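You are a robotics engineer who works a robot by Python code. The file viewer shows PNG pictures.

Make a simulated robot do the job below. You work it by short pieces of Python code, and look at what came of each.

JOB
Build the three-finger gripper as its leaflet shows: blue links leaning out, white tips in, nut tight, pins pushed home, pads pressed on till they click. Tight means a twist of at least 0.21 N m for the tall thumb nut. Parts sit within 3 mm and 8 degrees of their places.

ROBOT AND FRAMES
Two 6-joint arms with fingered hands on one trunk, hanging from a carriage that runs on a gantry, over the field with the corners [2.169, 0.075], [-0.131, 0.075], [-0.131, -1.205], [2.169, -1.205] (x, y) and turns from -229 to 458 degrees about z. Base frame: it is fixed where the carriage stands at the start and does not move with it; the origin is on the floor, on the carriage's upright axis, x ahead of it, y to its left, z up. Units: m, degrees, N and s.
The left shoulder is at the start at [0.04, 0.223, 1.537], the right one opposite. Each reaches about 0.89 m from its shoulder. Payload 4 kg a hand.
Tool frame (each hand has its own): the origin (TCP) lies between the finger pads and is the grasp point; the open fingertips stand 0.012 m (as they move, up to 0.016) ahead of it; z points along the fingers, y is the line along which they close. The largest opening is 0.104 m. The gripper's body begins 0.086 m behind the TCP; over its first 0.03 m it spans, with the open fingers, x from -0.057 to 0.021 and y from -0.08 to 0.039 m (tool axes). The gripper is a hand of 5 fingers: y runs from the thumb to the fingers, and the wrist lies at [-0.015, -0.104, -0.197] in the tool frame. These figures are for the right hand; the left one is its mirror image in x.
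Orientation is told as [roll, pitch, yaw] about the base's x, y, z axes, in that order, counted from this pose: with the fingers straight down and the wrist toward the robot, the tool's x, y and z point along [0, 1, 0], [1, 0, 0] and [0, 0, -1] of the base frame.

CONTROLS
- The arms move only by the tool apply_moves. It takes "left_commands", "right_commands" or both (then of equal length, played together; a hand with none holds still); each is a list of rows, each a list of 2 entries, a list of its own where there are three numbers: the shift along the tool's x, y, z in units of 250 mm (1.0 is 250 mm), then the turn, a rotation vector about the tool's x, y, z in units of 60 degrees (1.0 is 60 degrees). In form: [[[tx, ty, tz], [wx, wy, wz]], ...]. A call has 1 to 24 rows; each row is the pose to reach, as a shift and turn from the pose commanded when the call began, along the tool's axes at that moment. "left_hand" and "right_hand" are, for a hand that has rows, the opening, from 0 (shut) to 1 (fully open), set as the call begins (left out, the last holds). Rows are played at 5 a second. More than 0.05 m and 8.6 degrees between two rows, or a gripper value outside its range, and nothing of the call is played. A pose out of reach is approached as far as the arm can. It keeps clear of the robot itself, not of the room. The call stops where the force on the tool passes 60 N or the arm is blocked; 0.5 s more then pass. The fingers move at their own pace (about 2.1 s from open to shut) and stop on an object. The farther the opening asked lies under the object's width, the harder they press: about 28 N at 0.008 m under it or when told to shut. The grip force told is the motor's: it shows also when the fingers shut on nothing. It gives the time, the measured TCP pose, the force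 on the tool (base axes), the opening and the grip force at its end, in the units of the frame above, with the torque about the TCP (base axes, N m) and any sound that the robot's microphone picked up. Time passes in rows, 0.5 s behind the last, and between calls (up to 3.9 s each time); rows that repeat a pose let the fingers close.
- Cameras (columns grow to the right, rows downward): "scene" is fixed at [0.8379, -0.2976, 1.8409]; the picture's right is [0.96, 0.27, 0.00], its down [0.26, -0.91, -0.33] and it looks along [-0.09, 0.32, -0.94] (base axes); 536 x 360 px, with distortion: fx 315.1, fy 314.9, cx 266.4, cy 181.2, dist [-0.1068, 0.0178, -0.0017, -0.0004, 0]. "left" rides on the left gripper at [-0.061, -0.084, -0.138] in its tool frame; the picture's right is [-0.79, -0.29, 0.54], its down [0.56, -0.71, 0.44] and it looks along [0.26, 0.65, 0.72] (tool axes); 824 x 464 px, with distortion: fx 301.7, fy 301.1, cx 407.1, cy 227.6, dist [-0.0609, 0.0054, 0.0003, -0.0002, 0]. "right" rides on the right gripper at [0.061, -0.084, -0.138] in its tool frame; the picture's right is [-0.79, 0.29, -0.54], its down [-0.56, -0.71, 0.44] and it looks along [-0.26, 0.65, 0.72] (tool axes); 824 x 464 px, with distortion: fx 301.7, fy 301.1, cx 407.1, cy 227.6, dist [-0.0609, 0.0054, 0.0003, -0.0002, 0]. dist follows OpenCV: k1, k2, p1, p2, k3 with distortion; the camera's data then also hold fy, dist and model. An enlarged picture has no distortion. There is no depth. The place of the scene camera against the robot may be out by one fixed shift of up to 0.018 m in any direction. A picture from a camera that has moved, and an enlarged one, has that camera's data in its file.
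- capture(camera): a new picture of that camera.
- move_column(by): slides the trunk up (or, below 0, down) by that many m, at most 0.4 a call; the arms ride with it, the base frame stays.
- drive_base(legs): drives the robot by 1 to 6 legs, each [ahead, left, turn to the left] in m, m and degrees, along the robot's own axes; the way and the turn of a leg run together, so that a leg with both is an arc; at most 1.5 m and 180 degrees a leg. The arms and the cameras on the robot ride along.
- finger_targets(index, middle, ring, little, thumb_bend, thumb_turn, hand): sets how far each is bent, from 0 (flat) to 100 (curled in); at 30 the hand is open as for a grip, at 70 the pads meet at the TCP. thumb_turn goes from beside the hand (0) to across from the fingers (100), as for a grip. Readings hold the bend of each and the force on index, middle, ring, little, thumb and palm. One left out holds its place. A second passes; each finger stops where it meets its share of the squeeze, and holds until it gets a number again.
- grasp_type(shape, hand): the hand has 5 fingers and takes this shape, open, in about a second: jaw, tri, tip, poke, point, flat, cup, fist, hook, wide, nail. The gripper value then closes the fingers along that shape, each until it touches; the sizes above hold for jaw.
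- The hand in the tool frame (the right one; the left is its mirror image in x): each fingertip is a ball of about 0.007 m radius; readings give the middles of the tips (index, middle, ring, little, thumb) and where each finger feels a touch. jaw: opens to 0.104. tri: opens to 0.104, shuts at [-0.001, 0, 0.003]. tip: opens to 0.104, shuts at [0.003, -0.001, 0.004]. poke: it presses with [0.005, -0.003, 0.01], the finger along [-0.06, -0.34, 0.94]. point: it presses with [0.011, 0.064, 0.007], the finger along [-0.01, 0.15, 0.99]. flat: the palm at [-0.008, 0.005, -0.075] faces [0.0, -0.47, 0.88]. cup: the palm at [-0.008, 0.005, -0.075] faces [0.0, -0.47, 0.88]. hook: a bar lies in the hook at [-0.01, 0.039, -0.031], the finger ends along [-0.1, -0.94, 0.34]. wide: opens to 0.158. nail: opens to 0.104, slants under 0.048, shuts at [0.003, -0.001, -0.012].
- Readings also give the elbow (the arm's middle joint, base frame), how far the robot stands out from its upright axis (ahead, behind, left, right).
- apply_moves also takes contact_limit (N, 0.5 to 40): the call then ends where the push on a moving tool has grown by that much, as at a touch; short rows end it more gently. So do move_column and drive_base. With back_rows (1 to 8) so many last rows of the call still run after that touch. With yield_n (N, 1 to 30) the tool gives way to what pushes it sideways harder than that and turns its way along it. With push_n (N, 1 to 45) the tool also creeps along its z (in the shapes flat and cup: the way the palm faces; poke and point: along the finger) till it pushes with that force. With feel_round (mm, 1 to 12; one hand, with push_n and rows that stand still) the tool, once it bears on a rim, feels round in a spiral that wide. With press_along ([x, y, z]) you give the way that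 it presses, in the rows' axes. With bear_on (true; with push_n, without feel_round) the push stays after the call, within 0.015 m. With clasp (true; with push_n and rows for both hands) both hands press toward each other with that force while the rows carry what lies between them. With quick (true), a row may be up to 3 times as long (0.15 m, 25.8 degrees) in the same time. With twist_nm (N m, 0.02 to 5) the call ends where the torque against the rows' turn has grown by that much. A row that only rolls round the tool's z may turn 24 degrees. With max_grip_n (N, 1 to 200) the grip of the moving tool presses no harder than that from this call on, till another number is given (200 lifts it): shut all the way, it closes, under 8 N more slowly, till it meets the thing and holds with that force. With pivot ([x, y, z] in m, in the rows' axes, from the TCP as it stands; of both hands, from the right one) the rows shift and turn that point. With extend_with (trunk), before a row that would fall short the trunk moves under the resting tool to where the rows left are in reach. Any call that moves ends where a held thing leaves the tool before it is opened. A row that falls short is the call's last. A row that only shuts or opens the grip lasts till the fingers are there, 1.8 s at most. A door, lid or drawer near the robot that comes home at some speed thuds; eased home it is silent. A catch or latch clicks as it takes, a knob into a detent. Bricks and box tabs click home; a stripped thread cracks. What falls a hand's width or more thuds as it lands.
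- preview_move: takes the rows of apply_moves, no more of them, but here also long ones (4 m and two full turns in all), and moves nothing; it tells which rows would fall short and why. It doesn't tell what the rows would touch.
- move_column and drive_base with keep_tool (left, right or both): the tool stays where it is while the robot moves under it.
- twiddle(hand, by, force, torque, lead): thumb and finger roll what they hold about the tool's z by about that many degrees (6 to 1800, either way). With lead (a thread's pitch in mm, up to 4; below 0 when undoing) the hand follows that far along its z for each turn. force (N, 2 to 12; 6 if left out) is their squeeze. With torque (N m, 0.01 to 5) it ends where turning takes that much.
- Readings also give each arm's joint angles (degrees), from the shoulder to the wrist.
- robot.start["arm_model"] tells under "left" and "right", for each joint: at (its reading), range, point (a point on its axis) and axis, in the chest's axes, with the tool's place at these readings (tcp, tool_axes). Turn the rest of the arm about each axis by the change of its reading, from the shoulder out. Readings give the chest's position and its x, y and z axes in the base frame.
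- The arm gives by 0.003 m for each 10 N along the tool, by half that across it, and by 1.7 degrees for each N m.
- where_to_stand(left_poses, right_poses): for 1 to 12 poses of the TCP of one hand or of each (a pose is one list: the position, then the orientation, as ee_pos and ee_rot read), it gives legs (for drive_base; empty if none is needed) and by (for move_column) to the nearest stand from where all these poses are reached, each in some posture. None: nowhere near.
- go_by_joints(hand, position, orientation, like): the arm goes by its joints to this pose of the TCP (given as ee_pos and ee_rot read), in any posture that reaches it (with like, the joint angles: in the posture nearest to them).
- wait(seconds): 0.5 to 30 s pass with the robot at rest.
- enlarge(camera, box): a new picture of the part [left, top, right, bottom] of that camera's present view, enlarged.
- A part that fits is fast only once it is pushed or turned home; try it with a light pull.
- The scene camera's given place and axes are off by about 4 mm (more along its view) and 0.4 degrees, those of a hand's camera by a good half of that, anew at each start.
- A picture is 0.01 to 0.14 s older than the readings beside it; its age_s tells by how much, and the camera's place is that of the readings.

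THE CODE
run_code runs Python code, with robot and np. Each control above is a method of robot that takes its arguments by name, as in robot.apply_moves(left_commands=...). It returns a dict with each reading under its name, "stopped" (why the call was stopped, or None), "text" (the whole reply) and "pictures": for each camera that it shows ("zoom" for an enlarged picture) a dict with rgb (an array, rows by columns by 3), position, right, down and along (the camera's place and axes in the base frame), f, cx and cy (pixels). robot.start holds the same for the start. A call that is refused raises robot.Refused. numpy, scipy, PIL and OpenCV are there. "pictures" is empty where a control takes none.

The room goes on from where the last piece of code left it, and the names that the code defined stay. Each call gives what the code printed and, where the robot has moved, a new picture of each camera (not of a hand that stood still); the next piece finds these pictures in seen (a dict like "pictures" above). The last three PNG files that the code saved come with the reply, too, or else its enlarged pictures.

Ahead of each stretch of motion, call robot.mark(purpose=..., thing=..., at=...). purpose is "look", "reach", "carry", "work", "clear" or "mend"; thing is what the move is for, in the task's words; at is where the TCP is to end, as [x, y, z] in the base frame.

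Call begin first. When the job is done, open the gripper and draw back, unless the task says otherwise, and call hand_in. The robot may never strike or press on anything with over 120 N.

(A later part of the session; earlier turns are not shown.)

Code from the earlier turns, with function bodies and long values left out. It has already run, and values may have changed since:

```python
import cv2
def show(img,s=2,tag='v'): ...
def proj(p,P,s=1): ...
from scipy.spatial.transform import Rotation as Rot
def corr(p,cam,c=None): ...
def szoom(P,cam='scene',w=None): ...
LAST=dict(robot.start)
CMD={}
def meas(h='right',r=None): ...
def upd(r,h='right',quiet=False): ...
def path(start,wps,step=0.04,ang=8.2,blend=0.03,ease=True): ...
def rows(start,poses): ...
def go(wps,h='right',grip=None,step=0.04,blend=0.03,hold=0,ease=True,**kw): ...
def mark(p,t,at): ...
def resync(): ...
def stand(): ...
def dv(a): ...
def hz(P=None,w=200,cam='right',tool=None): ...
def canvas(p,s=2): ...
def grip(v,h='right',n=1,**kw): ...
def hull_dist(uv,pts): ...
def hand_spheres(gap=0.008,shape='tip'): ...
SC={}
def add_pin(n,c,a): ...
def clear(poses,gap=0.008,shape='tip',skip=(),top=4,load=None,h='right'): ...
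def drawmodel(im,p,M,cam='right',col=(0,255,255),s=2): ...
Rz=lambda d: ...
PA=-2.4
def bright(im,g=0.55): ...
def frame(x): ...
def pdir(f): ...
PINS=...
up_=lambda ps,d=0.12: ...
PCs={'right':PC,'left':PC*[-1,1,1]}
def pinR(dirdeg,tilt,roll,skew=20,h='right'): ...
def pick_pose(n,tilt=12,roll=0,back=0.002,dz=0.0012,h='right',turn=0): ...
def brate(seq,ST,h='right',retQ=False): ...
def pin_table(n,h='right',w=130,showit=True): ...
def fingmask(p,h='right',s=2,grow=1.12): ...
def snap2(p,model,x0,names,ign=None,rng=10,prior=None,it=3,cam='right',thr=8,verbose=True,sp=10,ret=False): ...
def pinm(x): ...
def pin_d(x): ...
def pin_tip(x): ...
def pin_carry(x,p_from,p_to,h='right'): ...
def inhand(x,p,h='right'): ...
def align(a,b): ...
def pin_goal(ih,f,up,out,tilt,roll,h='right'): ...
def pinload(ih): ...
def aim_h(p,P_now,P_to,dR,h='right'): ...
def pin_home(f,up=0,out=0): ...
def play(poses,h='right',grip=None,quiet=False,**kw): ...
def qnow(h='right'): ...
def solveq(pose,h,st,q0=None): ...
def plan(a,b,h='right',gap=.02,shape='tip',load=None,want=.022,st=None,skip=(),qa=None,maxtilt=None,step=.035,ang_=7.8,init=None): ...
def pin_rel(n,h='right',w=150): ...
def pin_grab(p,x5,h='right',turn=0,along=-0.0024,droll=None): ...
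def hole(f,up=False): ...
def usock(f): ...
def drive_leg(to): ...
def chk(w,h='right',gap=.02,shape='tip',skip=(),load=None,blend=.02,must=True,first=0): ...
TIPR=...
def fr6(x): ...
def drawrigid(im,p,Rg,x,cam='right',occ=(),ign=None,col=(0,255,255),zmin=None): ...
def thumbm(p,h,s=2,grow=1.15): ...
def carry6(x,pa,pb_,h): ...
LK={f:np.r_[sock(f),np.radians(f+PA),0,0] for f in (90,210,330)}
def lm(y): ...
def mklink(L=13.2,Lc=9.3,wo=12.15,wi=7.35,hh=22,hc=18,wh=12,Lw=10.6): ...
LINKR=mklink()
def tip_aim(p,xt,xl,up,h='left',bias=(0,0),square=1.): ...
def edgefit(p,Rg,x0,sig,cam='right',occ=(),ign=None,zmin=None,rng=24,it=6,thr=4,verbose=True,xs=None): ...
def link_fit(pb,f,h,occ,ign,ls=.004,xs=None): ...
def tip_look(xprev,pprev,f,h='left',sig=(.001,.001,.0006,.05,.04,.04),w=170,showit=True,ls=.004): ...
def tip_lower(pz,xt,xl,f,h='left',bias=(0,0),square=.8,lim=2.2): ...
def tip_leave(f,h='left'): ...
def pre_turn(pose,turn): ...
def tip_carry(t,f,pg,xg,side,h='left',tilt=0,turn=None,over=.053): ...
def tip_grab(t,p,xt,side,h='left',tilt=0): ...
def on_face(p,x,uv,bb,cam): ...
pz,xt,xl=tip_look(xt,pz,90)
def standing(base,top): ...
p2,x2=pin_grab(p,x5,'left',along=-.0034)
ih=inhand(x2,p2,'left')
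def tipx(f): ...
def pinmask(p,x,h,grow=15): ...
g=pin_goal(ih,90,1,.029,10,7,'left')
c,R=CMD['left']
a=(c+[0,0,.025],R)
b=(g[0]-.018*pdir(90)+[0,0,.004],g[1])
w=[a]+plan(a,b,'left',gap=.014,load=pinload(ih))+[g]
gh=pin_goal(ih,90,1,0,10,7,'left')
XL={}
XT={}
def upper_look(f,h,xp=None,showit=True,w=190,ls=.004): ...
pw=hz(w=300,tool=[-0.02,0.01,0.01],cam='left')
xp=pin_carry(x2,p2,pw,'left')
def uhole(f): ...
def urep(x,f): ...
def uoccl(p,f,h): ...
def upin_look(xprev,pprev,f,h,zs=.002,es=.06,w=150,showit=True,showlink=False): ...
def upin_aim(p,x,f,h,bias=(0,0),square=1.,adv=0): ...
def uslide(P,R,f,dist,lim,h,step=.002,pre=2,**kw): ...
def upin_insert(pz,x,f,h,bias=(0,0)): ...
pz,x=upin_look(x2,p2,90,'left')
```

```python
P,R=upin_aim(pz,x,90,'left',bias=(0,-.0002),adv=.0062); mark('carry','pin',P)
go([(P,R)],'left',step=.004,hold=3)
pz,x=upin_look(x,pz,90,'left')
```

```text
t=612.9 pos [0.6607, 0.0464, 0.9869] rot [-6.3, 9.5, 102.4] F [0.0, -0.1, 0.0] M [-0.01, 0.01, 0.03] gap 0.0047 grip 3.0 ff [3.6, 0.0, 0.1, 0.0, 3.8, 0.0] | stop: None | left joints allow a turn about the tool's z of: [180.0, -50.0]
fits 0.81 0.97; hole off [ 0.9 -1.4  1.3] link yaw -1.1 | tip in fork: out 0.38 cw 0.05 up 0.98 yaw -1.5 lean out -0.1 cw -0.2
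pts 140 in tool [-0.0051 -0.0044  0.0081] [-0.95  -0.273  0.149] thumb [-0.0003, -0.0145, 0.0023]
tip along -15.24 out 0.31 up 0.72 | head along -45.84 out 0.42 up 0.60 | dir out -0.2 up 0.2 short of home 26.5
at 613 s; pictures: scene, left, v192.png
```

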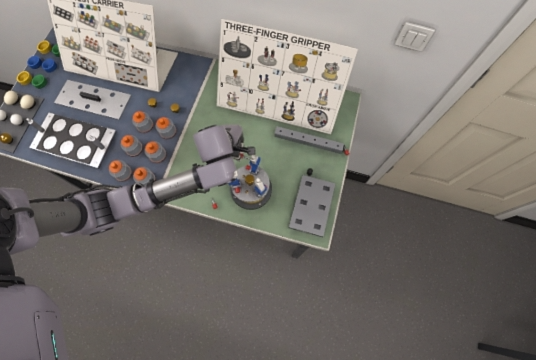

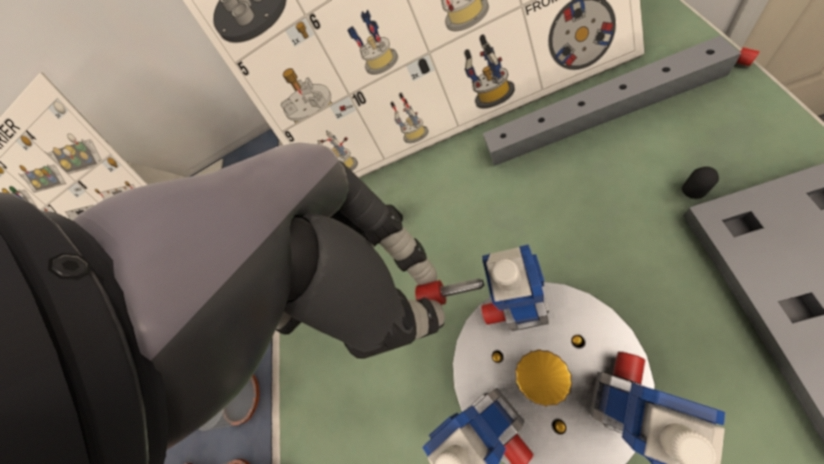

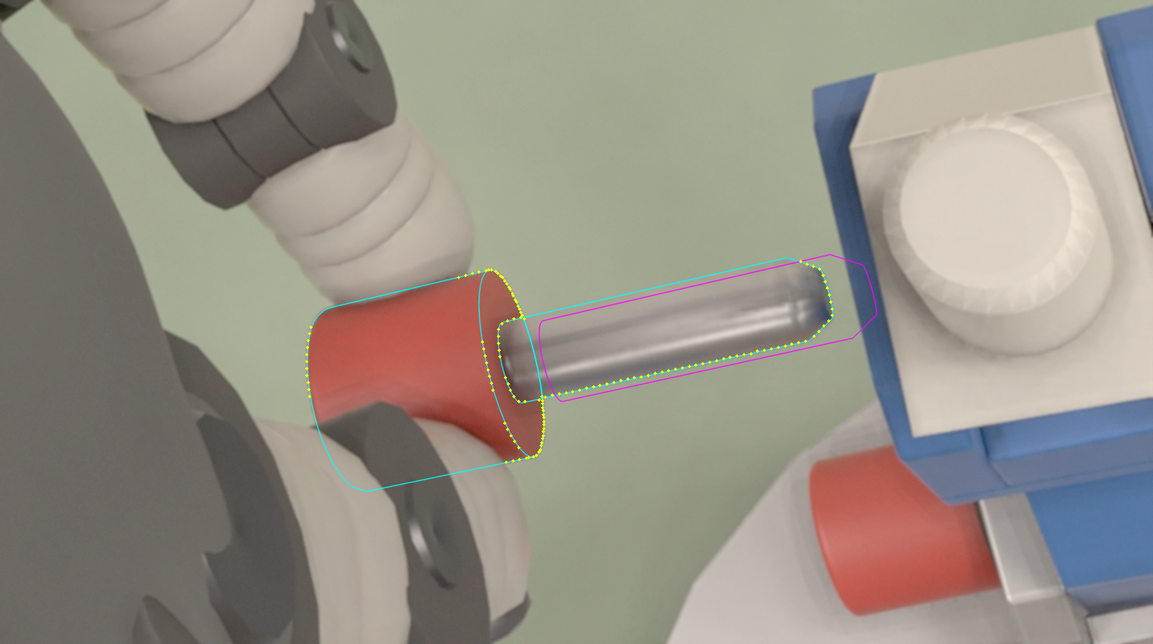

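```python
ok=upin_insert(pz,x,90,'left',bias=(0,.0003)); print(ok)
pz,x=upin_look(x,pz,90,'left')
```

```text
t=615.4 pos [0.6744, 0.0452, 0.9853] rot [-6.3, 9.5, 102.4] F [-0.1, -0.3, 0.5] M [0.0, 0.02, 0.0] gap 0.007 grip 2.3 ff [3.5, 0.1, 0.0, 0.0, 3.3, 0.0] | stop: None | left joints allow a turn about the tool's z of: [180.0, -50.0]
  ended 4.0 mm from aim
moved 13.7 F along -0.1 out -0.3 up 0.5
t=617.9 pos [0.6901, 0.0456, 0.9867] rot [-6.0, 9.4, 102.4] F [-1.3, -1.1, -0.2] M [0.0, 0.02, -0.02] gap 0.0087 grip 4.6 ff [4.7, 0.0, 0.1, 0.0, 4.8, 0.0] | stop: stopped in row 9 (left hand): the force on the tool changed by as much as was asked; the commanded pose now lies on the row's line, as far along as the tool got | left joints allow a turn about the tool's z of: [180.0, -60.0] / stopped in row 9 (left hand): the force on the tool changed by as much as was asked; the commanded pose now lies on the row's line, as far along as the tool got
  ended 3.1 mm from aim
moved 15.6 F along -1.2 out -1.2 up -0.2
True
fits 0.65 0.57; hole off [ 2.3  0.2 -1. ] link yaw 0.1 | tip in fork: out 0.92 cw 0.55 up 0.23 yaw -1.4 lean out -0.7 cw 1.3
pts 0 in tool [-0.0051 -0.0044  0.0081] [-0.95  -0.273  0.149] thumb [0.0007, -0.0151, 0.0034]
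tip along 13.93 out -0.59 up 1.67 | head along -16.66 out 0.16 up 1.73 | dir out -1.4 up -0.1 short of home -2.6
at 618 s; pictures: scene, left, v193.png
```

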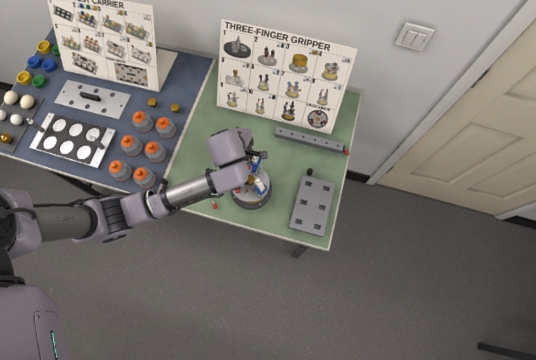

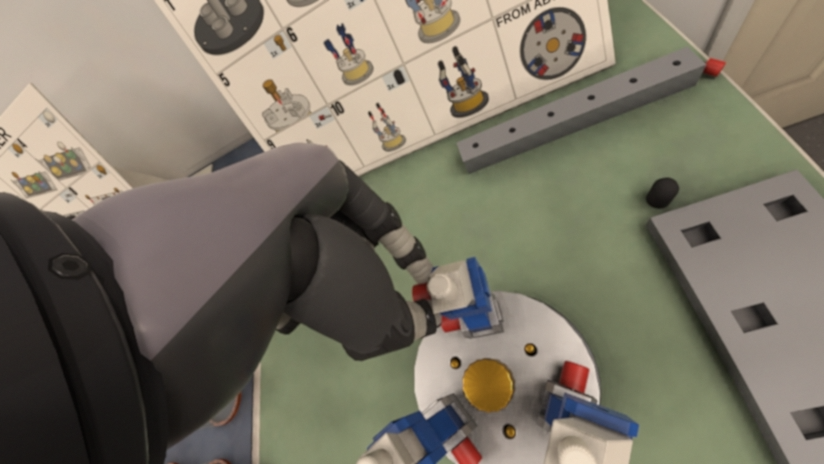

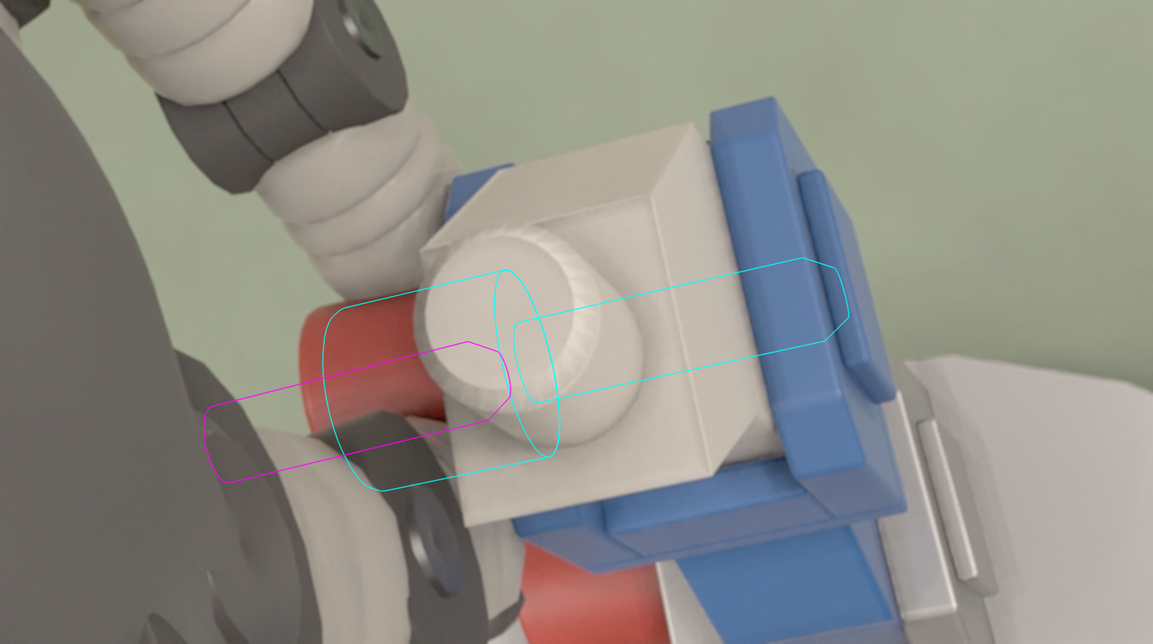

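```python
def upin_check(f,h,showit=True):
    x0=pin_home(f,1); upper_look(f,h,x0,showit=False); H_,F=uhole(f); d=F[:,1]; x0=np.r_[H_-.0193*d,np.arctan2(d[1],d[0]),0]
    q=hz(w=120,P=x0[:3]+.008*d,cam=h); pb=dict(q); pb['rgb']=bright(q['rgb']); im=canvas(pb); drawmodel(im,q,{'h':pinm(x0)['head']},cam=h)
    drawrigid(im,q,LINKR,XL[f],h,[(TIPR,XT[f])],None,(255,0,255),.955)
    if showit: show(im,.7)
def upin_leave(f,h,back=.020,rise=.013):
    c,R=CMD[h]; d=pdir(f); A_=(c-back*d+[0,0,rise]+0.001*dv(f+PA),R); mark('clear','pin',A_[0]); grip(0.2,h)
    go([(c-0.009*d+[0,0,.003],R),A_],h,step=.012,blend=.004); add_pin('U'+str(f),pin_home(f,1)[:3],f+PA-90); upin_check(f,h)
upin_leave(90,'left')
```

```text
t=619.4 pos [0.6906, 0.0454, 0.9867] rot [-6.2, 9.5, 102.4] F [-0.6, -0.2, 0.3] M [0.01, -0.04, -0.04] gap 0.0271 grip 0.0 ff [0.0, 0.0, 0.0, 0.1, 0.5, 0.0] | stop: None | left joints allow a turn about the tool's z of: [180.0, -60.0]
t=621.0 pos [0.672, 0.0459, 0.9989] rot [-6.2, 9.6, 102.4] F [0.1, -0.6, -0.6] M [0.02, -0.01, 0.01] gap 0.0204 grip 0.1 ff [0.1, 0.0, 0.1, 0.0, 0.1, 0.0] | stop: None | left joints allow a turn about the tool's z of: [180.0, -50.0]
fits 0.86 0.92; hole off [ 1.2 -1.8  1.6] link yaw 0.2 | tip in fork: out 0.40 cw 0.37 up 0.79 yaw -0.2 lean out -0.2 cw -0.4
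at 621 s; pictures: scene, left, v194.png
```

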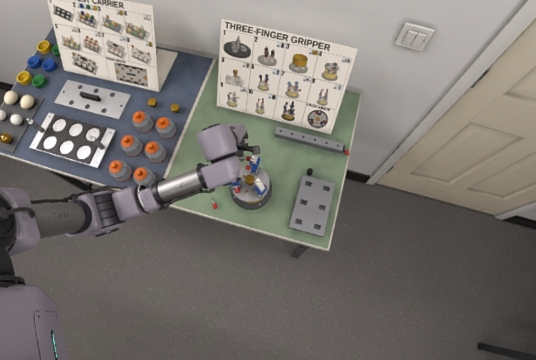

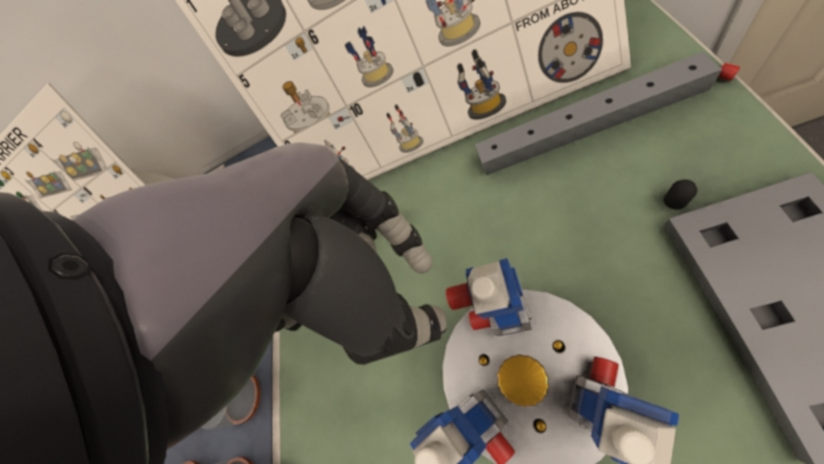

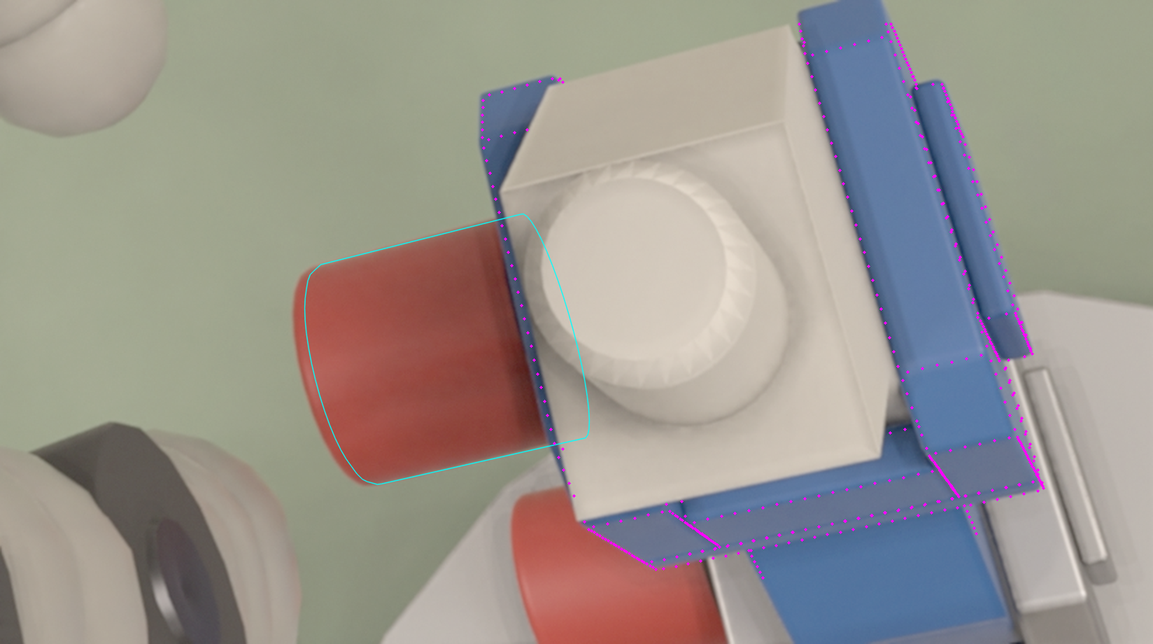

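```python
print(stand(),meas('right'),qnow('right'))
q=szoom([.975,.21,.857],w=60); show(q,1.5)
q2=hz(P=[.975,.21,.857],w=140,cam='left'); show(q2,1.2)
for turn in (0,10,15,20):
  for back in (.003,.005):
    pk=pick_pose('f',9,3,back=back,dz=.002,turn=turn)
    print(turn,back,clear([up_(pk,.05),pk],.023,'tip',skip=('pf','table'),top=3))
print(PINS)
```

```text
(0.5467, -0.5525, 35.1, 1.4746) (array([ 1.1434, -0.7759,  1.0628]), array([[-0.9559,  0.2199, -0.1947],
       [ 0.1888,  0.9679,  0.166 ],
       [ 0.225 ,  0.1219, -0.9667]])) [-23.3  80.9  85.  134.5 -53.7 -70.9]
0 0.003 holder:-4(thumb@1), rack:73(curled@1), leaflet:73(thumb@1)
0 0.005 holder:-2(thumb@1), rack:72(curled@1), leaflet:75(thumb@1)
10 0.003 holder:-0(thumb@1), leaflet:76(thumb@1), rack:80(curled@1)
10 0.005 holder:2(thumb@1), leaflet:78(thumb@1), rack:79(curled@1)
15 0.003 holder:2(thumb@0), leaflet:78(thumb@1), rack:83(curled@1)
15 0.005 holder:4(thumb@0), leaflet:80(thumb@1), rack:83(curled@1)
20 0.003 holder:3(thumb@1), leaflet:80(thumb@1), rack:88(curled@1)
20 0.005 holder:5(thumb@0), leaflet:82(thumb@1), rack:87(thumb@1)
{'a': ((np.float64(0.8106186796756678), np.float64(0.07531472388455308)), np.float64(125.94039121062053)), 'b': ((0.8124, 0.016), 274.7), 'c': ((0.6152, -0.0989), 127), 'd': ((0.6593, 0.1656), 0.9), 'e': ((0.4268, 0.2416), 25), 'f': ((0.9857, 0.2026), 123.5), 'b2': ((0.8236, 0.004), 256.3)}
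at 621 s; pictures: v195.png, v196.png
```

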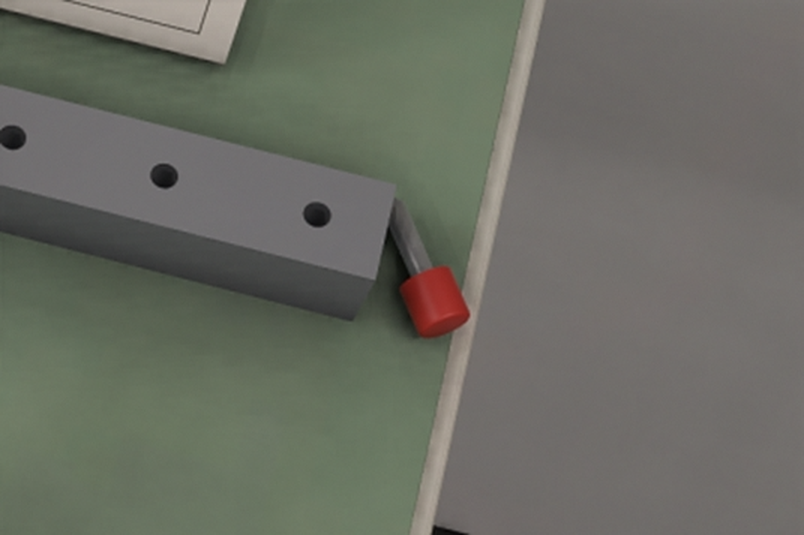

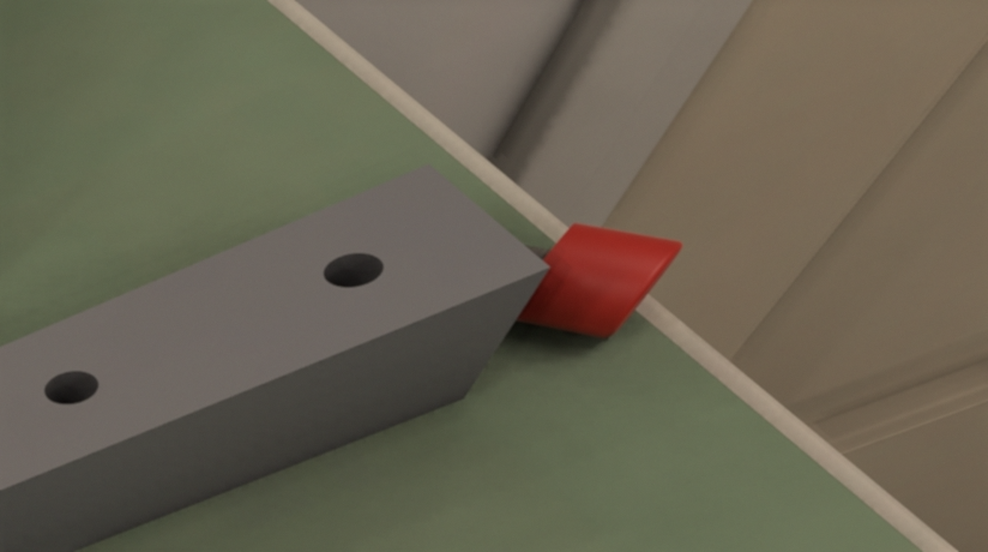

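```python
print(hand_spheres(.02,'tip')['thumb'].round(4)); print(hand_spheres(.02,'tip').keys())
for gap in (.019,.013):
 for tilt in (9,18,25,32):
  for turn in (0,6,12):
    pk=pick_pose('f',tilt,3,back=.0035,dz=.002,turn=turn)
    print(gap,tilt,turn,clear([up_(pk,.05),pk],gap,'tip',skip=('pf',),top=2))
```

```text
[[-0.001  -0.0178  0.003   0.0078]
 [-0.001  -0.0204 -0.0022  0.0084]
 [-0.001  -0.0231 -0.0075  0.0089]
 [-0.001  -0.0257 -0.0127  0.0094]
 [-0.001  -0.0284 -0.018   0.01  ]
 [-0.0008 -0.0304 -0.0245  0.0106]
 [-0.0005 -0.0324 -0.031   0.0112]
 [-0.0002 -0.0344 -0.0375  0.0119]
 [ 0.     -0.0364 -0.044   0.0125]
 [ 0.0005 -0.0345 -0.0492  0.013 ]
 [ 0.001  -0.0325 -0.0545  0.0135]
 [ 0.0015 -0.0306 -0.0598  0.014 ]
 [ 0.002  -0.0287 -0.065   0.0145]
 [ 0.0023 -0.026  -0.07    0.0145]
 [ 0.0025 -0.0233 -0.075   0.0145]
 [ 0.0028 -0.0207 -0.08    0.0145]
 [ 0.003  -0.018  -0.085   0.0145]]
dict_keys(['index', 'thumb', 'curled', 'palm', 'wrist', 'cam'])
0.019 9 0 holder:-3(thumb@1), table:1(thumb@1)
0.019 9 6 holder:-1(thumb@1), table:1(thumb@1)
0.019 9 12 table:1(thumb@1), holder:1(thumb@1)
0.019 18 0 holder:-2(thumb@1), table:1(thumb@1)
0.019 18 6 holder:0(thumb@1), table:1(thumb@1)
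0.019 18 12 table:1(thumb@1), holder:2(thumb@0)
0.019 25 0 holder:-1(thumb@0), table:1(thumb@1)
0.019 25 6 holder:0(thumb@0), table:1(thumb@1)
0.019 25 12 table:1(thumb@1), holder:2(thumb@0)
0.019 32 0 holder:-1(thumb@0), table:1(thumb@1)
0.019 32 6 holder:0(thumb@0), table:1(thumb@1)
0.019 32 12 table:1(thumb@1), holder:2(thumb@0)
0.013 9 0 holder:-2(thumb@1), table:1(thumb@1)
0.013 9 6 holder:-0(thumb@1), table:1(thumb@1)
0.013 9 12 table:1(thumb@1), holder:2(thumb@1)
0.013 18 0 holder:-1(thumb@1), table:1(thumb@1)
0.013 18 6 table:1(thumb@1), holder:1(thumb@1)
0.013 18 12 table:1(thumb@1), holder:3(thumb@1)
0.013 25 0 holder:0(thumb@1), table:1(thumb@1)
0.013 25 6 table:1(thumb@1), holder:2(thumb@1)
0.013 25 12 table:1(thumb@1), holder:4(thumb@0)
0.013 32 0 holder:1(thumb@1), table:1(thumb@1)
0.013 32 6 table:1(thumb@1), holder:2(thumb@0)
0.013 32 12 table:1(thumb@1), holder:4(thumb@0)
at 621 s; pictures: none, as the robot has not moved
```

```python
import itertools
pkf=pick_pose('f',14,3,back=.004,dz=.002,turn=10); pkc=pick_pose('c',10,3,back=.003,dz=.002)
def pp2(f,out,tilt,roll,turn=0):
    d=pdir(f); c=hole(f,1)-(0.0193+out+.003)*d; R=pinR(f+PA-90+turn,tilt,roll); return c-R@PCs['right'],R
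sf=[up_(pkf,.1),pkf,up_(pkf,.15),pp2(330,.05,14,6,5),pp2(330,0,14,6,5)]
sc=[up_(pkc,.1),pkc,up_(pkc,.12),pp2(210,.05,10,6),pp2(210,0,10,6)]
ST=np.array([s for s in itertools.product(np.arange(.05,1.4,.05),np.arange(-.8,-.34,.05),np.arange(40,160,10),(1.40,1.475,1.55)) if np.hypot(s[0]-.838,s[1]+.298)>.3])
mf=brate(sf,ST); mc=brate(sc,ST); mm_=np.minimum(mf,mc)
for nm,m in (('f',mf),('c',mc),('both',mm_)):
    i=np.argsort(-m)[:8]; print(nm); print(np.c_[ST[i],mf[i],mc[i]].round(2))
```

```text
f
[[  0.55  -0.4  100.     1.48  24.41 -99.  ]
 [  0.45  -0.4   90.     1.4   22.97 -99.  ]
 [  0.6   -0.5  110.     1.4   21.89 -99.  ]
 [  0.8   -0.6  130.     1.4   21.64 -99.  ]
 [  0.5   -0.4   90.     1.4   21.4  -99.  ]
 [  0.55  -0.45 100.     1.4   21.09 -99.  ]
 [  0.5   -0.35  90.     1.48  20.87 -99.  ]
 [  0.5   -0.45 100.     1.4   20.77 -99.  ]]
c
[[  0.1   -0.7  100.     1.4  -99.    33.09]
 [  0.05  -0.5   90.     1.48 -99.    32.17]
 [  0.1   -0.6  100.     1.48 -99.    31.89]
 [  0.05  -0.6   90.     1.4  -99.    31.47]
 [  0.15  -0.7  110.     1.48 -99.    30.98]
 [  0.2   -0.65 110.     1.48 -99.    30.96]
 [  0.15  -0.55 110.     1.55 -99.    30.75]
 [  0.3   -0.7  130.     1.55 -99.    30.24]]
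both
[[  0.05  -0.8   40.     1.4  -99.   -99.  ]
 [  0.05  -0.8   40.     1.48 -99.   -99.  ]
 [  0.05  -0.8   40.     1.55 -99.   -99.  ]
 [  0.05  -0.8   50.     1.4  -99.   -99.  ]
 [  0.05  -0.8   50.     1.48 -99.   -99.  ]
 [  0.05  -0.8   50.     1.55 -99.   -99.  ]
 [  0.05  -0.8   60.     1.4  -99.   -99.  ]
 [  0.05  -0.8   60.     1.48 -99.   -99.  ]]
at 621 s; pictures: none, as the robot has not moved
```

```python
ST=np.array([s for s in itertools.product(np.arange(.1,.55,.025),np.arange(-.75,-.39,.025),np.arange(90,135,5),(1.475,)) if np.hypot(s[0]-.838,s[1]+.298)>.3])
mc=brate(sc,ST); ok_=mc>21; d_=np.hypot(ST[:,0]-.55,ST[:,1]+.5)+np.abs(ST[:,2]-95)*.006; i=np.argsort(np.where(ok_,d_,9))[:10]; print(np.c_[ST[i],mc[i]].round(3))
ST=np.array([s for s in itertools.product(np.arange(.45,.66,.025),np.arange(-.52,-.36,.02),np.arange(90,116,2.5),(1.475,)) if np.hypot(s[0]-.838,s[1]+.298)>.3])
mf=brate(sf,ST); i=np.argsort(-mf)[:10]; print(np.c_[ST[i],mf[i]].round(3))
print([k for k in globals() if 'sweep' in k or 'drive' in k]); print(LAST['text'][-900:])
```

```text
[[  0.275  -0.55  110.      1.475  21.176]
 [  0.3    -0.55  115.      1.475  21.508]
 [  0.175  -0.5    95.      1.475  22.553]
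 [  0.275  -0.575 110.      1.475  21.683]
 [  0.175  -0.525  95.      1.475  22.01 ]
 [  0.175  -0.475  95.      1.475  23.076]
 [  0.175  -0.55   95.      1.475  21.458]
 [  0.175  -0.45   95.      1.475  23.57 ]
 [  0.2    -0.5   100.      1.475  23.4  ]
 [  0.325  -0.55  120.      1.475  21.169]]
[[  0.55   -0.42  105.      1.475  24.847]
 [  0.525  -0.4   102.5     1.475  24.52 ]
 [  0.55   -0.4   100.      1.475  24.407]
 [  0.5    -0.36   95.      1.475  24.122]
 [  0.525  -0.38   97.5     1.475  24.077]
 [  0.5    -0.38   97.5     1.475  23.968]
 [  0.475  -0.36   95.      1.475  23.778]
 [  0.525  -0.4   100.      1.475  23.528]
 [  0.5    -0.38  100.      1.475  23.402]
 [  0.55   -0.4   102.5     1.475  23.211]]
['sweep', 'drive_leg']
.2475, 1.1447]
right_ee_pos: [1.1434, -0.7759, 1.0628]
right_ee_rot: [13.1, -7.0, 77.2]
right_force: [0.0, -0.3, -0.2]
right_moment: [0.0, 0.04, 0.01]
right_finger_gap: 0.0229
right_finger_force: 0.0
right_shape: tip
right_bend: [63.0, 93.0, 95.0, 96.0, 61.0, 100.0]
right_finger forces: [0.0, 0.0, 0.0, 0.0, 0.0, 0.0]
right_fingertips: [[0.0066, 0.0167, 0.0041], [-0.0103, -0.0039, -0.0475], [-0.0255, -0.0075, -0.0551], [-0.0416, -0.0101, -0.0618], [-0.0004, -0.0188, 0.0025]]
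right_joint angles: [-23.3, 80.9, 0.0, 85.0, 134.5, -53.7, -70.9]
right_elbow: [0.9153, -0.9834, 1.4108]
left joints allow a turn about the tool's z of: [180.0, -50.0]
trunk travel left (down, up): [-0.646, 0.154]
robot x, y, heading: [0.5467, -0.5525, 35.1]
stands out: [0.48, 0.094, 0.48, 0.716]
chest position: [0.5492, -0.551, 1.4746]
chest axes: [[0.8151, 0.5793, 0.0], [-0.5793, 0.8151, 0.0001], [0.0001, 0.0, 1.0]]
at 621 s; pictures: none, as the robot has not moved
```

```python
to=(0.2,-0.5,100); leg=drive_leg(to); print(leg)
c,R=CMD['left']; wl=[(c+[-.012,0,.03],R),(c+[-.07,-.07,.11],R)]
chk(wl,'left',gap=.02,first=1)
def swept(pose,leg,n=25):
    x0,y0,hd,_=stand(); out=[]; O=np.array([x0,y0,0]); th=np.radians(leg[2]); p=np.zeros(2); 
    for k in range(n+1):
        t=th*k/n; M=np.array([[np.sin(t),-(1-np.cos(t))],[1-np.cos(t),np.sin(t)]])/th if abs(th)>1e-3 else np.eye(2)*k/n
        D=Rz(hd)@np.r_[M@np.array(leg[:2]),0]; Z_=Rz(np.degrees(t)); out.append((O+D+Z_@(pose[0]-O),Z_@pose[1]))
    return out
sl=swept(wl[-1],leg); sr=swept(CMD['right'],leg)
print(clear(sl,.02,h='left'),sl[-1][0]); print(clear(sr,.023),sr[-1][0])
```

```text
[-0.08853328388285779, 0.3593800798944849, 64.9]
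ik ok min|j5| 91 maxstep 9 end [ -12   29  134    3 -109   81] | 5 rows; U90:30(index@0), t90:31(thumb@0), k90:36(index@0), t210:39(thumb@0) ; every row is in reach
t210:95(index@0), k210:116(index@0), t90:124(index@0), U90:141(index@0) [-0.2572 -0.2268  1.1097]
t210:35(thumb@25), t330:54(curled@23), k210:62(thumb@25), t90:67(curled@24) [ 0.6563 -0.0547  1.063 ]
at 621 s; pictures: scene
```

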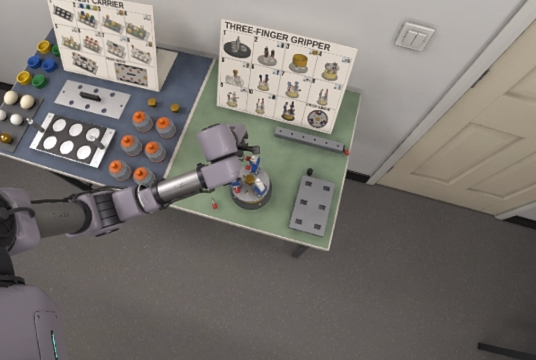

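```python
def before(pose,to):
    st=stand(); Z_=Rz(st[2]-to[2]); return np.array([st[0],st[1],0])+Z_@(pose[0]-[to[0],to[1],0]),Z_@pose[1]
def play2(pl,pr,gl=None,gr=None,**kw):
    n=max(len(pl),len(pr)); pl=pl+[pl[-1]]*(n-len(pl)); pr=pr+[pr[-1]]*(n-len(pr)); k=0
    while k<n:
        m=n-k if n-k<=24 else (n-k+1)//2; a=dict(left_commands=rows(CMD['left'],pl[k:k+m]),right_commands=rows(CMD['right'],pr[k:k+m]))
        if gl is not None: a['left_hand']=gl
        if gr is not None: a['right_hand']=gr
        r=upd(robot.apply_moves(**a,**kw),'right')
        if r['stopped']: resync(); return r
        CMD['left'],CMD['right']=pl[k+m-1],pr[k+m-1]; k+=m
    return r
tgt=(pkc[0]+[-.01,-.03,.17],pkc[1]); pre=before(tgt,to); print(pre[0])
wr=plan(CMD['right'],pre,'right',gap=.023)
chk(wr,'right',gap=.023,must=False); print(solveq(pre,'right',stand()))
sr=swept(pre,leg); print(clear(sr,.023),sr[-1][0])
```

```text
[ 1.0512 -0.7682  1.0316]
plan: clear 615 mm, length 0.15, min|j5| 47, z 1.014..1.063
ik ok min|j5| 47 maxstep 15 end [-32  33 126 -10 -88 106] | 18 rows; table:613(cam@14), rack:638(cam@15), k330:673(wrist@17), t330:675(wrist@17) ; every row is in reach
[-32.0716  33.2461 126.3899  -9.9708 -88.4691 105.8681]
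k210:82(index@25), t210:82(index@25), t330:116(index@23), k330:117(index@22) [ 0.6093 -0.1347  1.0316]
at 621 s; pictures: scene
```

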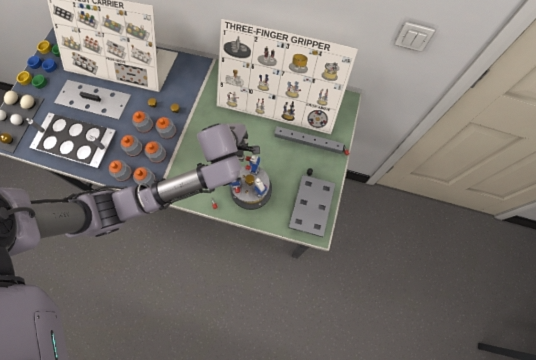

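```python
mark('clear','pin',wl[-1][0])
r=play2(path(CMD['left'],wl,step=.025,blend=.02),path(CMD['right'],wr,step=.04,blend=.02),gr=.25)
print(meas('left')[0],meas('right')[0],qnow('right'))
if not r['stopped']:
    mark('reach','pin',tgt[0]); upd(robot.drive_base(legs=[drive_leg(to)]),'right'); resync(); print(stand())
    p,x=pin_table('c','right',110)
```

```text
t=625.3 pos [1.0511, -0.7681, 1.0302] rot [10.7, 0.5, -47.7] F [-0.4, 0.1, -0.5] M [0.04, -0.02, 0.02] gap 0.027 grip 0.1 ff [0.0, 0.0, 0.0, 0.0, 0.0, 0.0] | stop: None | left joints allow a turn about the tool's z of: [20.0, 0.0] / right joints allow a turn about the tool's z of: [30.0, -30.0]
[ 0.6014 -0.0232  1.109 ] [ 1.0511 -0.7681  1.0302] [-33.6  34.2 127.   -9.8 -88.1 107.8]
t=628.5 pos [0.6055, -0.1356, 1.0312] rot [10.6, 0.5, 16.7] F [-0.2, 0.3, -0.5] M [-0.01, 0.03, 0.01] gap 0.027 grip 0.1 ff [0.1, 0.1, 0.1, 0.1, 0.1, 0.0] | stop: None | 
(0.1948, -0.4971, 99.7, 1.4736)
sil [ 0.6166 -0.0977  2.2104] 524
fit [ 0.6165 -0.0977  2.2194] rms 0.46 sd(mm|mrad) [0.02 0.02 1.6 ]
pin c [ 0.6165 -0.0977] 127.2
at 629 s; pictures: scene, right, left, v197.png
```

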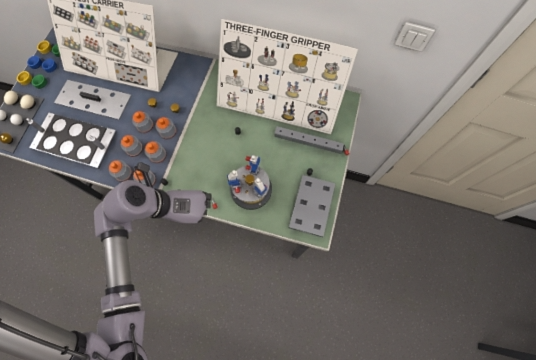

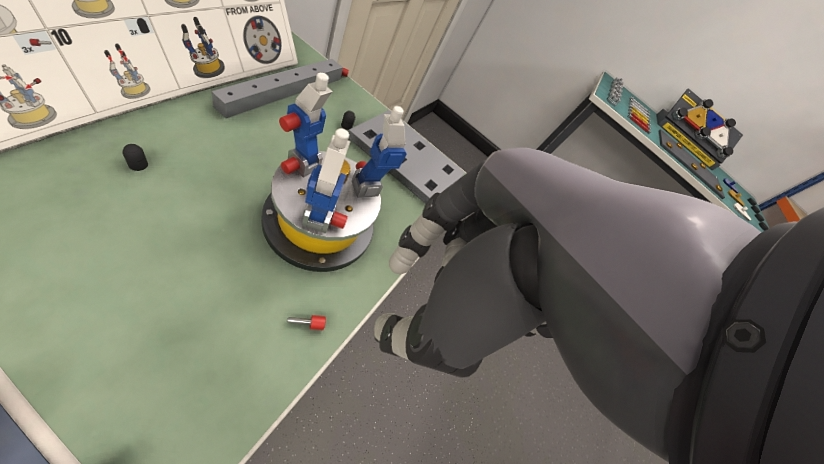

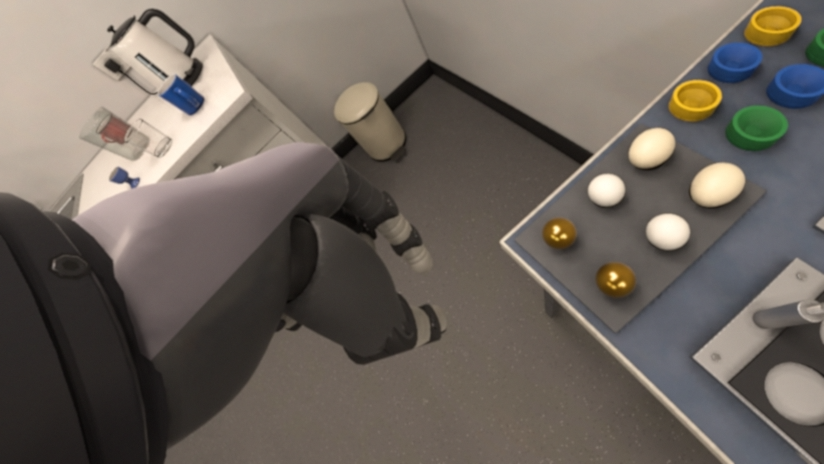

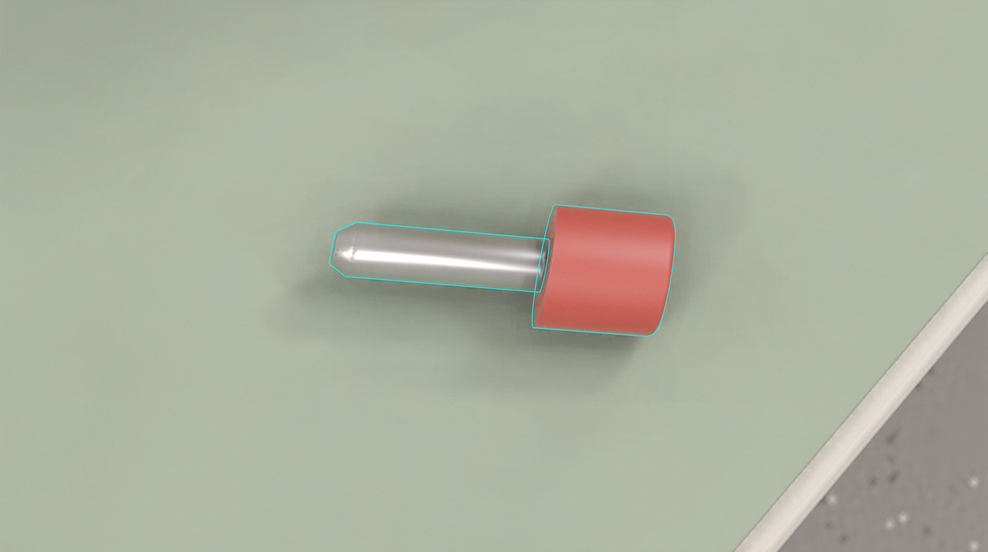

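```python
show(hz(P=[.709,-.01,.96],w=300),1.3)
PINS['c']=((.6165,-.0977),127.2); pk=pick_pose('c',10,3,back=.003,dz=.002)
w=[up_(pk,.05),up_(pk,.009)]; chk(w,gap=.027)
mark('reach','pin',w[-1][0]); go(w,hold=1)
p,x5=pin_rel('c')
```

```text
ik ok min|j5| 61 maxstep 8 end [-20  19  90 -22 -61 103] | 6 rows; pc:4(thumb@6), table:10(thumb@6), plate:31(index@5), base:32(index@6) ; every row is in reach
t=630.8 pos [0.6235, -0.1031, 0.87] rot [10.5, 0.7, 17.8] F [-0.1, 0.9, 0.3] M [0.0, 0.06, -0.01] gap 0.027 grip 0.0 ff [0.0, 0.0, 0.0, 0.0, 0.0, 0.0] | stop: None | right joints allow a turn about the tool's z of: [90.0, -60.0]
sil [ 0.616  -0.0981  2.2212] 3353
fit [ 0.616  -0.098   2.2203] rms 0.41 sd(mm|mrad) [0.03 0.03 1.84]
pin c [ 0.616 -0.098] 127.2
fit [ 0.6155 -0.098   0.8579  2.2219  0.0039] rms 0.36 sd(mm|mrad) [0.14 0.02 0.29 1.8  2.52]
head [ 0.6155 -0.098   0.8579] dir 127.3 elev 0.2 in tool [ 0.0038 -0.0064  0.0146] [ 0.927 -0.334  0.171]
index/thumb along,left,up (mm) [[-7.6, -24.2, 11.1], [-0.7, 16.0, 11.3]]
at 631 s; pictures: scene, right, v198.png
```

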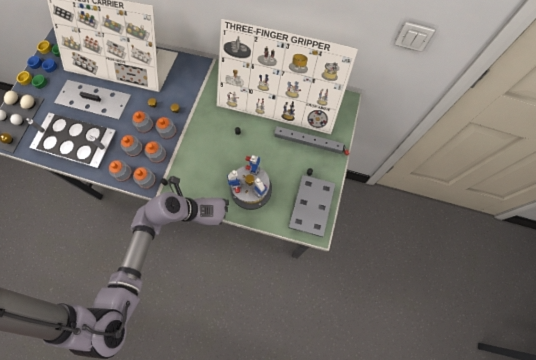

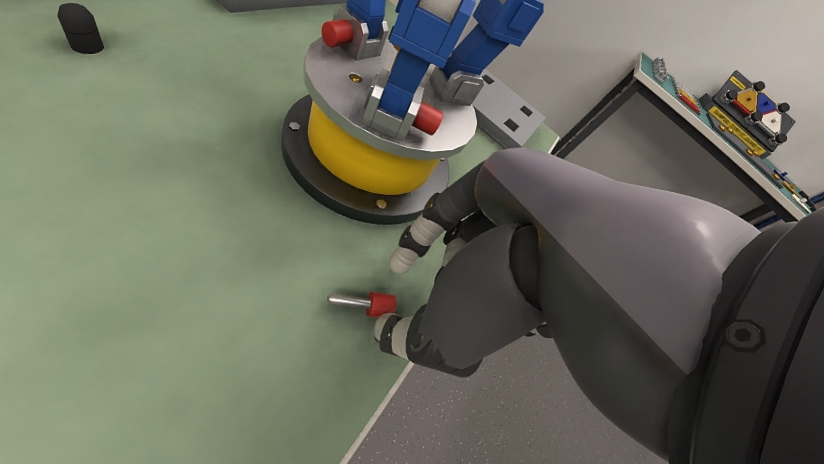

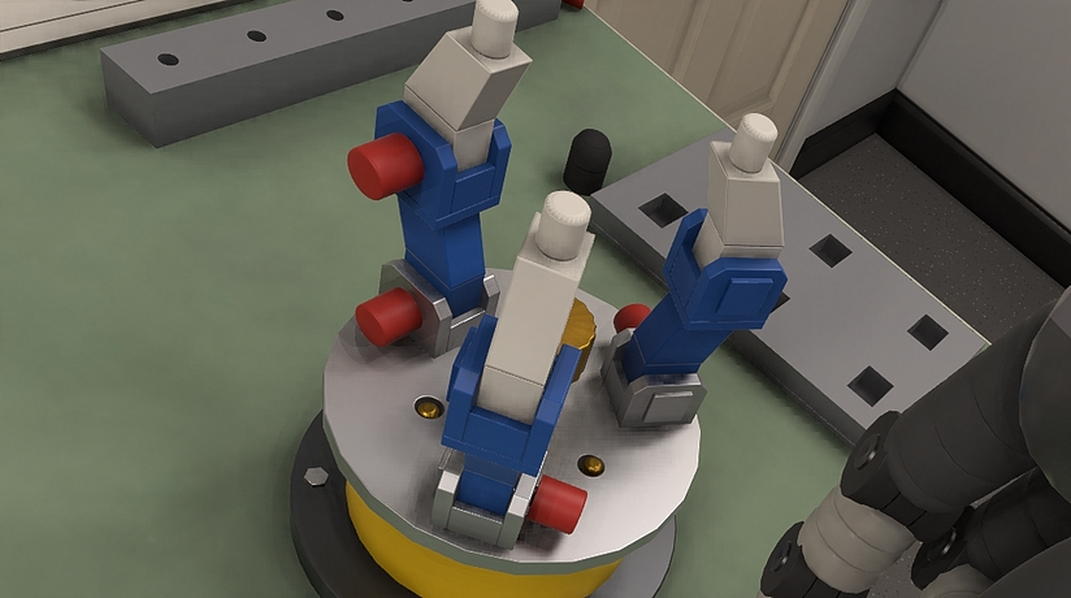

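```python
mark('reach','pin',CMD['right'][0]+[0,0,-.008])
p2,x2=pin_grab(p,x5,'right',along=-.0024)
ih=inhand(x2,p2,'right'); print(ih)
```

```text
t=631.9 pos [0.6185, -0.1031, 0.8628] rot [10.9, -0.3, 17.3] F [0.5, 0.3, -0.7] M [0.0, -0.01, 0.0] gap 0.027 grip 0.1 ff [0.0, 0.0, 0.0, 0.0, 0.0, 0.0] | stop: None | right joints allow a turn about the tool's z of: [90.0, -60.0]
t=633.0 pos [0.6181, -0.1029, 0.8623] rot [10.9, -0.2, 17.4] F [0.1, -0.7, 4.9] M [-0.08, 0.12, 0.06] gap 0.0255 grip 0.2 ff [0.0, 0.0, 0.1, 0.0, 4.6, 0.0] | stop: None | right joints allow a turn about the tool's z of: [90.0, -60.0]
['right_touch: [-, -, -, -, [-0.0055, -0.0233, 0.0116]]']
t=635.5 pos [0.6182, -0.1015, 0.8624] rot [10.9, -0.1, 17.4] F [-0.1, -0.7, 2.4] M [-0.03, 0.04, 0.02] gap 0.0126 grip 6.1 ff [4.3, 0.0, 0.0, 0.0, 6.6, 0.0] | stop: None | right joints allow a turn about the tool's z of: [90.0, -60.0]
[[0.0053, 0.0059, 0.0043], None, None, None, [-0.0006, -0.009, 0.0058]] [[0.0057, 0.0109, 0.0041], [-0.0093, -0.0026, -0.0579], [-0.0271, -0.004, -0.0662], [-0.0433, -0.0078, -0.0712], [-0.0002, -0.0119, 0.0025]]
sil [ 0.6148 -0.0989  2.2335] 1852
fit [ 0.6148 -0.0988  0.8571  2.2456  0.0154] rms 0.22 sd(mm|mrad) [0.16 0.02 0.29 2.51 4.26]
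head [ 0.6148 -0.0988  0.8571] dir 128.7 elev 0.9 in tool [ 0.0044 -0.0014  0.006 ] [ 0.918 -0.363  0.161]
t=636.9 pos [0.6188, -0.1035, 0.8758] rot [10.9, -0.1, 17.4] F [-0.4, -0.2, -0.6] M [0.03, 0.02, -0.02] gap 0.0127 grip 2.4 ff [2.1, 0.0, 0.0, 0.0, 2.1, 0.0] | stop: None | right joints allow a turn about the tool's z of: [90.0, -60.0]
[[0.0045, 0.0052, 0.0046], None, None, None, [0.0025, -0.0069, 0.0042]] [[0.0057, 0.0109, 0.0041], [-0.0105, -0.0034, -0.0542], [-0.027, -0.0061, -0.0611], [-0.0419, -0.0082, -0.0673], [0.0008, -0.0132, 0.0019]]
fit [ 0.6162 -0.0996  0.8695  2.1881  0.0067] rms 0.24 sd(mm|mrad) [0.12 0.02 0.21 2.23 3.78]
head [ 0.6162 -0.0996  0.8695] dir 125.4 elev 0.4 in tool [ 0.0047 -0.0011  0.0069] [ 0.936 -0.309  0.17 ]
(array([ 0.0047, -0.0011,  0.0069]), array([ 0.9358, -0.3088,  0.1701]))
at 637 s; pictures: scene, right, v199.png
```

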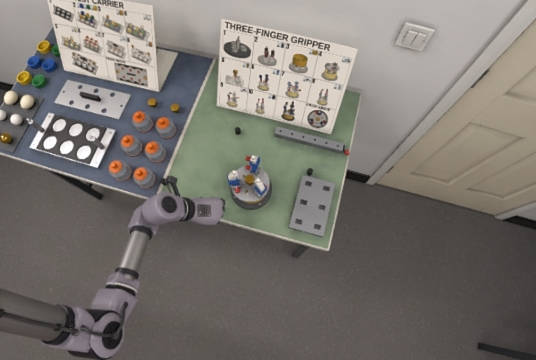

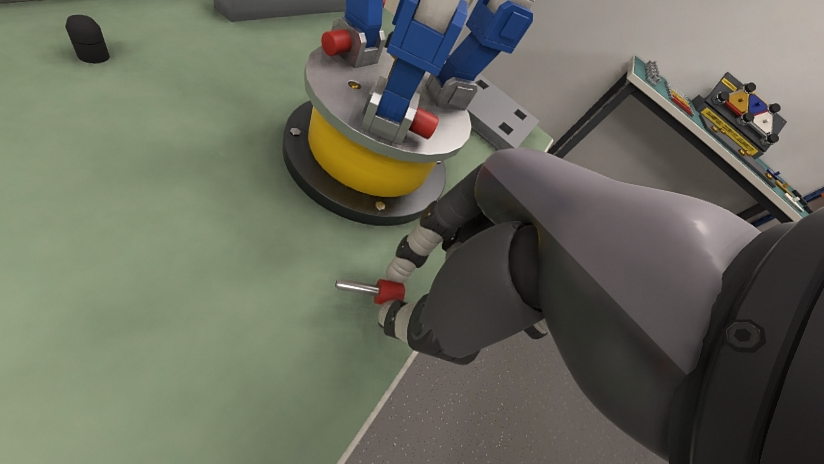

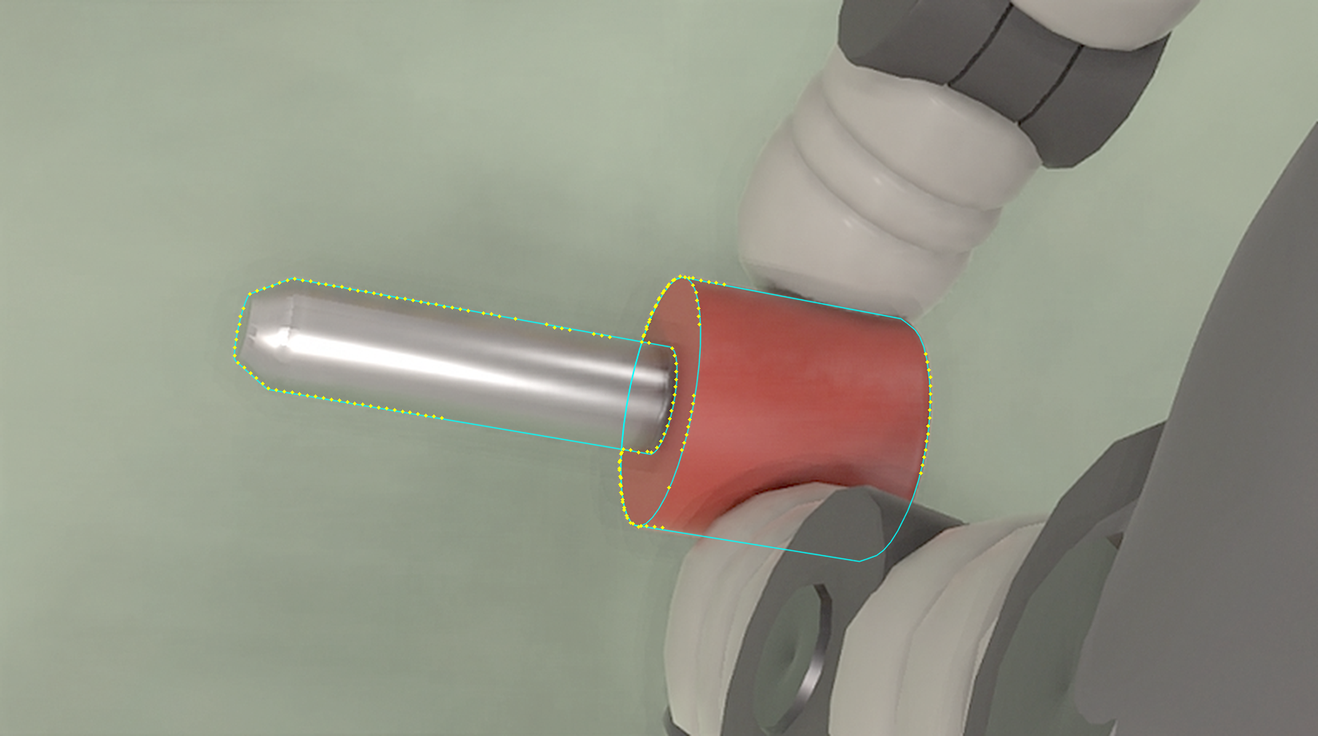

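```python
del SC['pc']
for tilt,roll in ((10,-5),(10,0),(10,5),(10,10),(10,15)):
    g=pin_goal(ih,210,1,.030,tilt,roll); gh=pin_goal(ih,210,1,0,tilt,roll)
    print(tilt,roll,clear([g,gh],.012,'tip',top=5),brate([g,gh],[stand()]))
```

```text
10 -5 k210:1(thumb@1), t210:7(thumb@1), t330:20(index@1), k330:25(index@0), nutf:32(index@1) [27.5834]
10 0 k210:2(thumb@1), t210:7(thumb@1), t330:23(index@1), k330:27(index@0), nutf:33(index@1) [31.9058]
10 5 k210:2(thumb@1), t210:7(thumb@1), t330:27(index@1), k330:30(index@0), nutf:34(index@1) [33.4968]
10 10 k210:2(thumb@1), t210:7(thumb@1), t330:30(index@1), k330:32(index@0), nutf:34(index@1) [35.283]
10 15 k210:2(thumb@1), t210:7(thumb@1), k330:34(index@0), t330:34(index@1), nutf:35(index@1) [33.281]
at 637 s; pictures: none, as the robot has not moved
```

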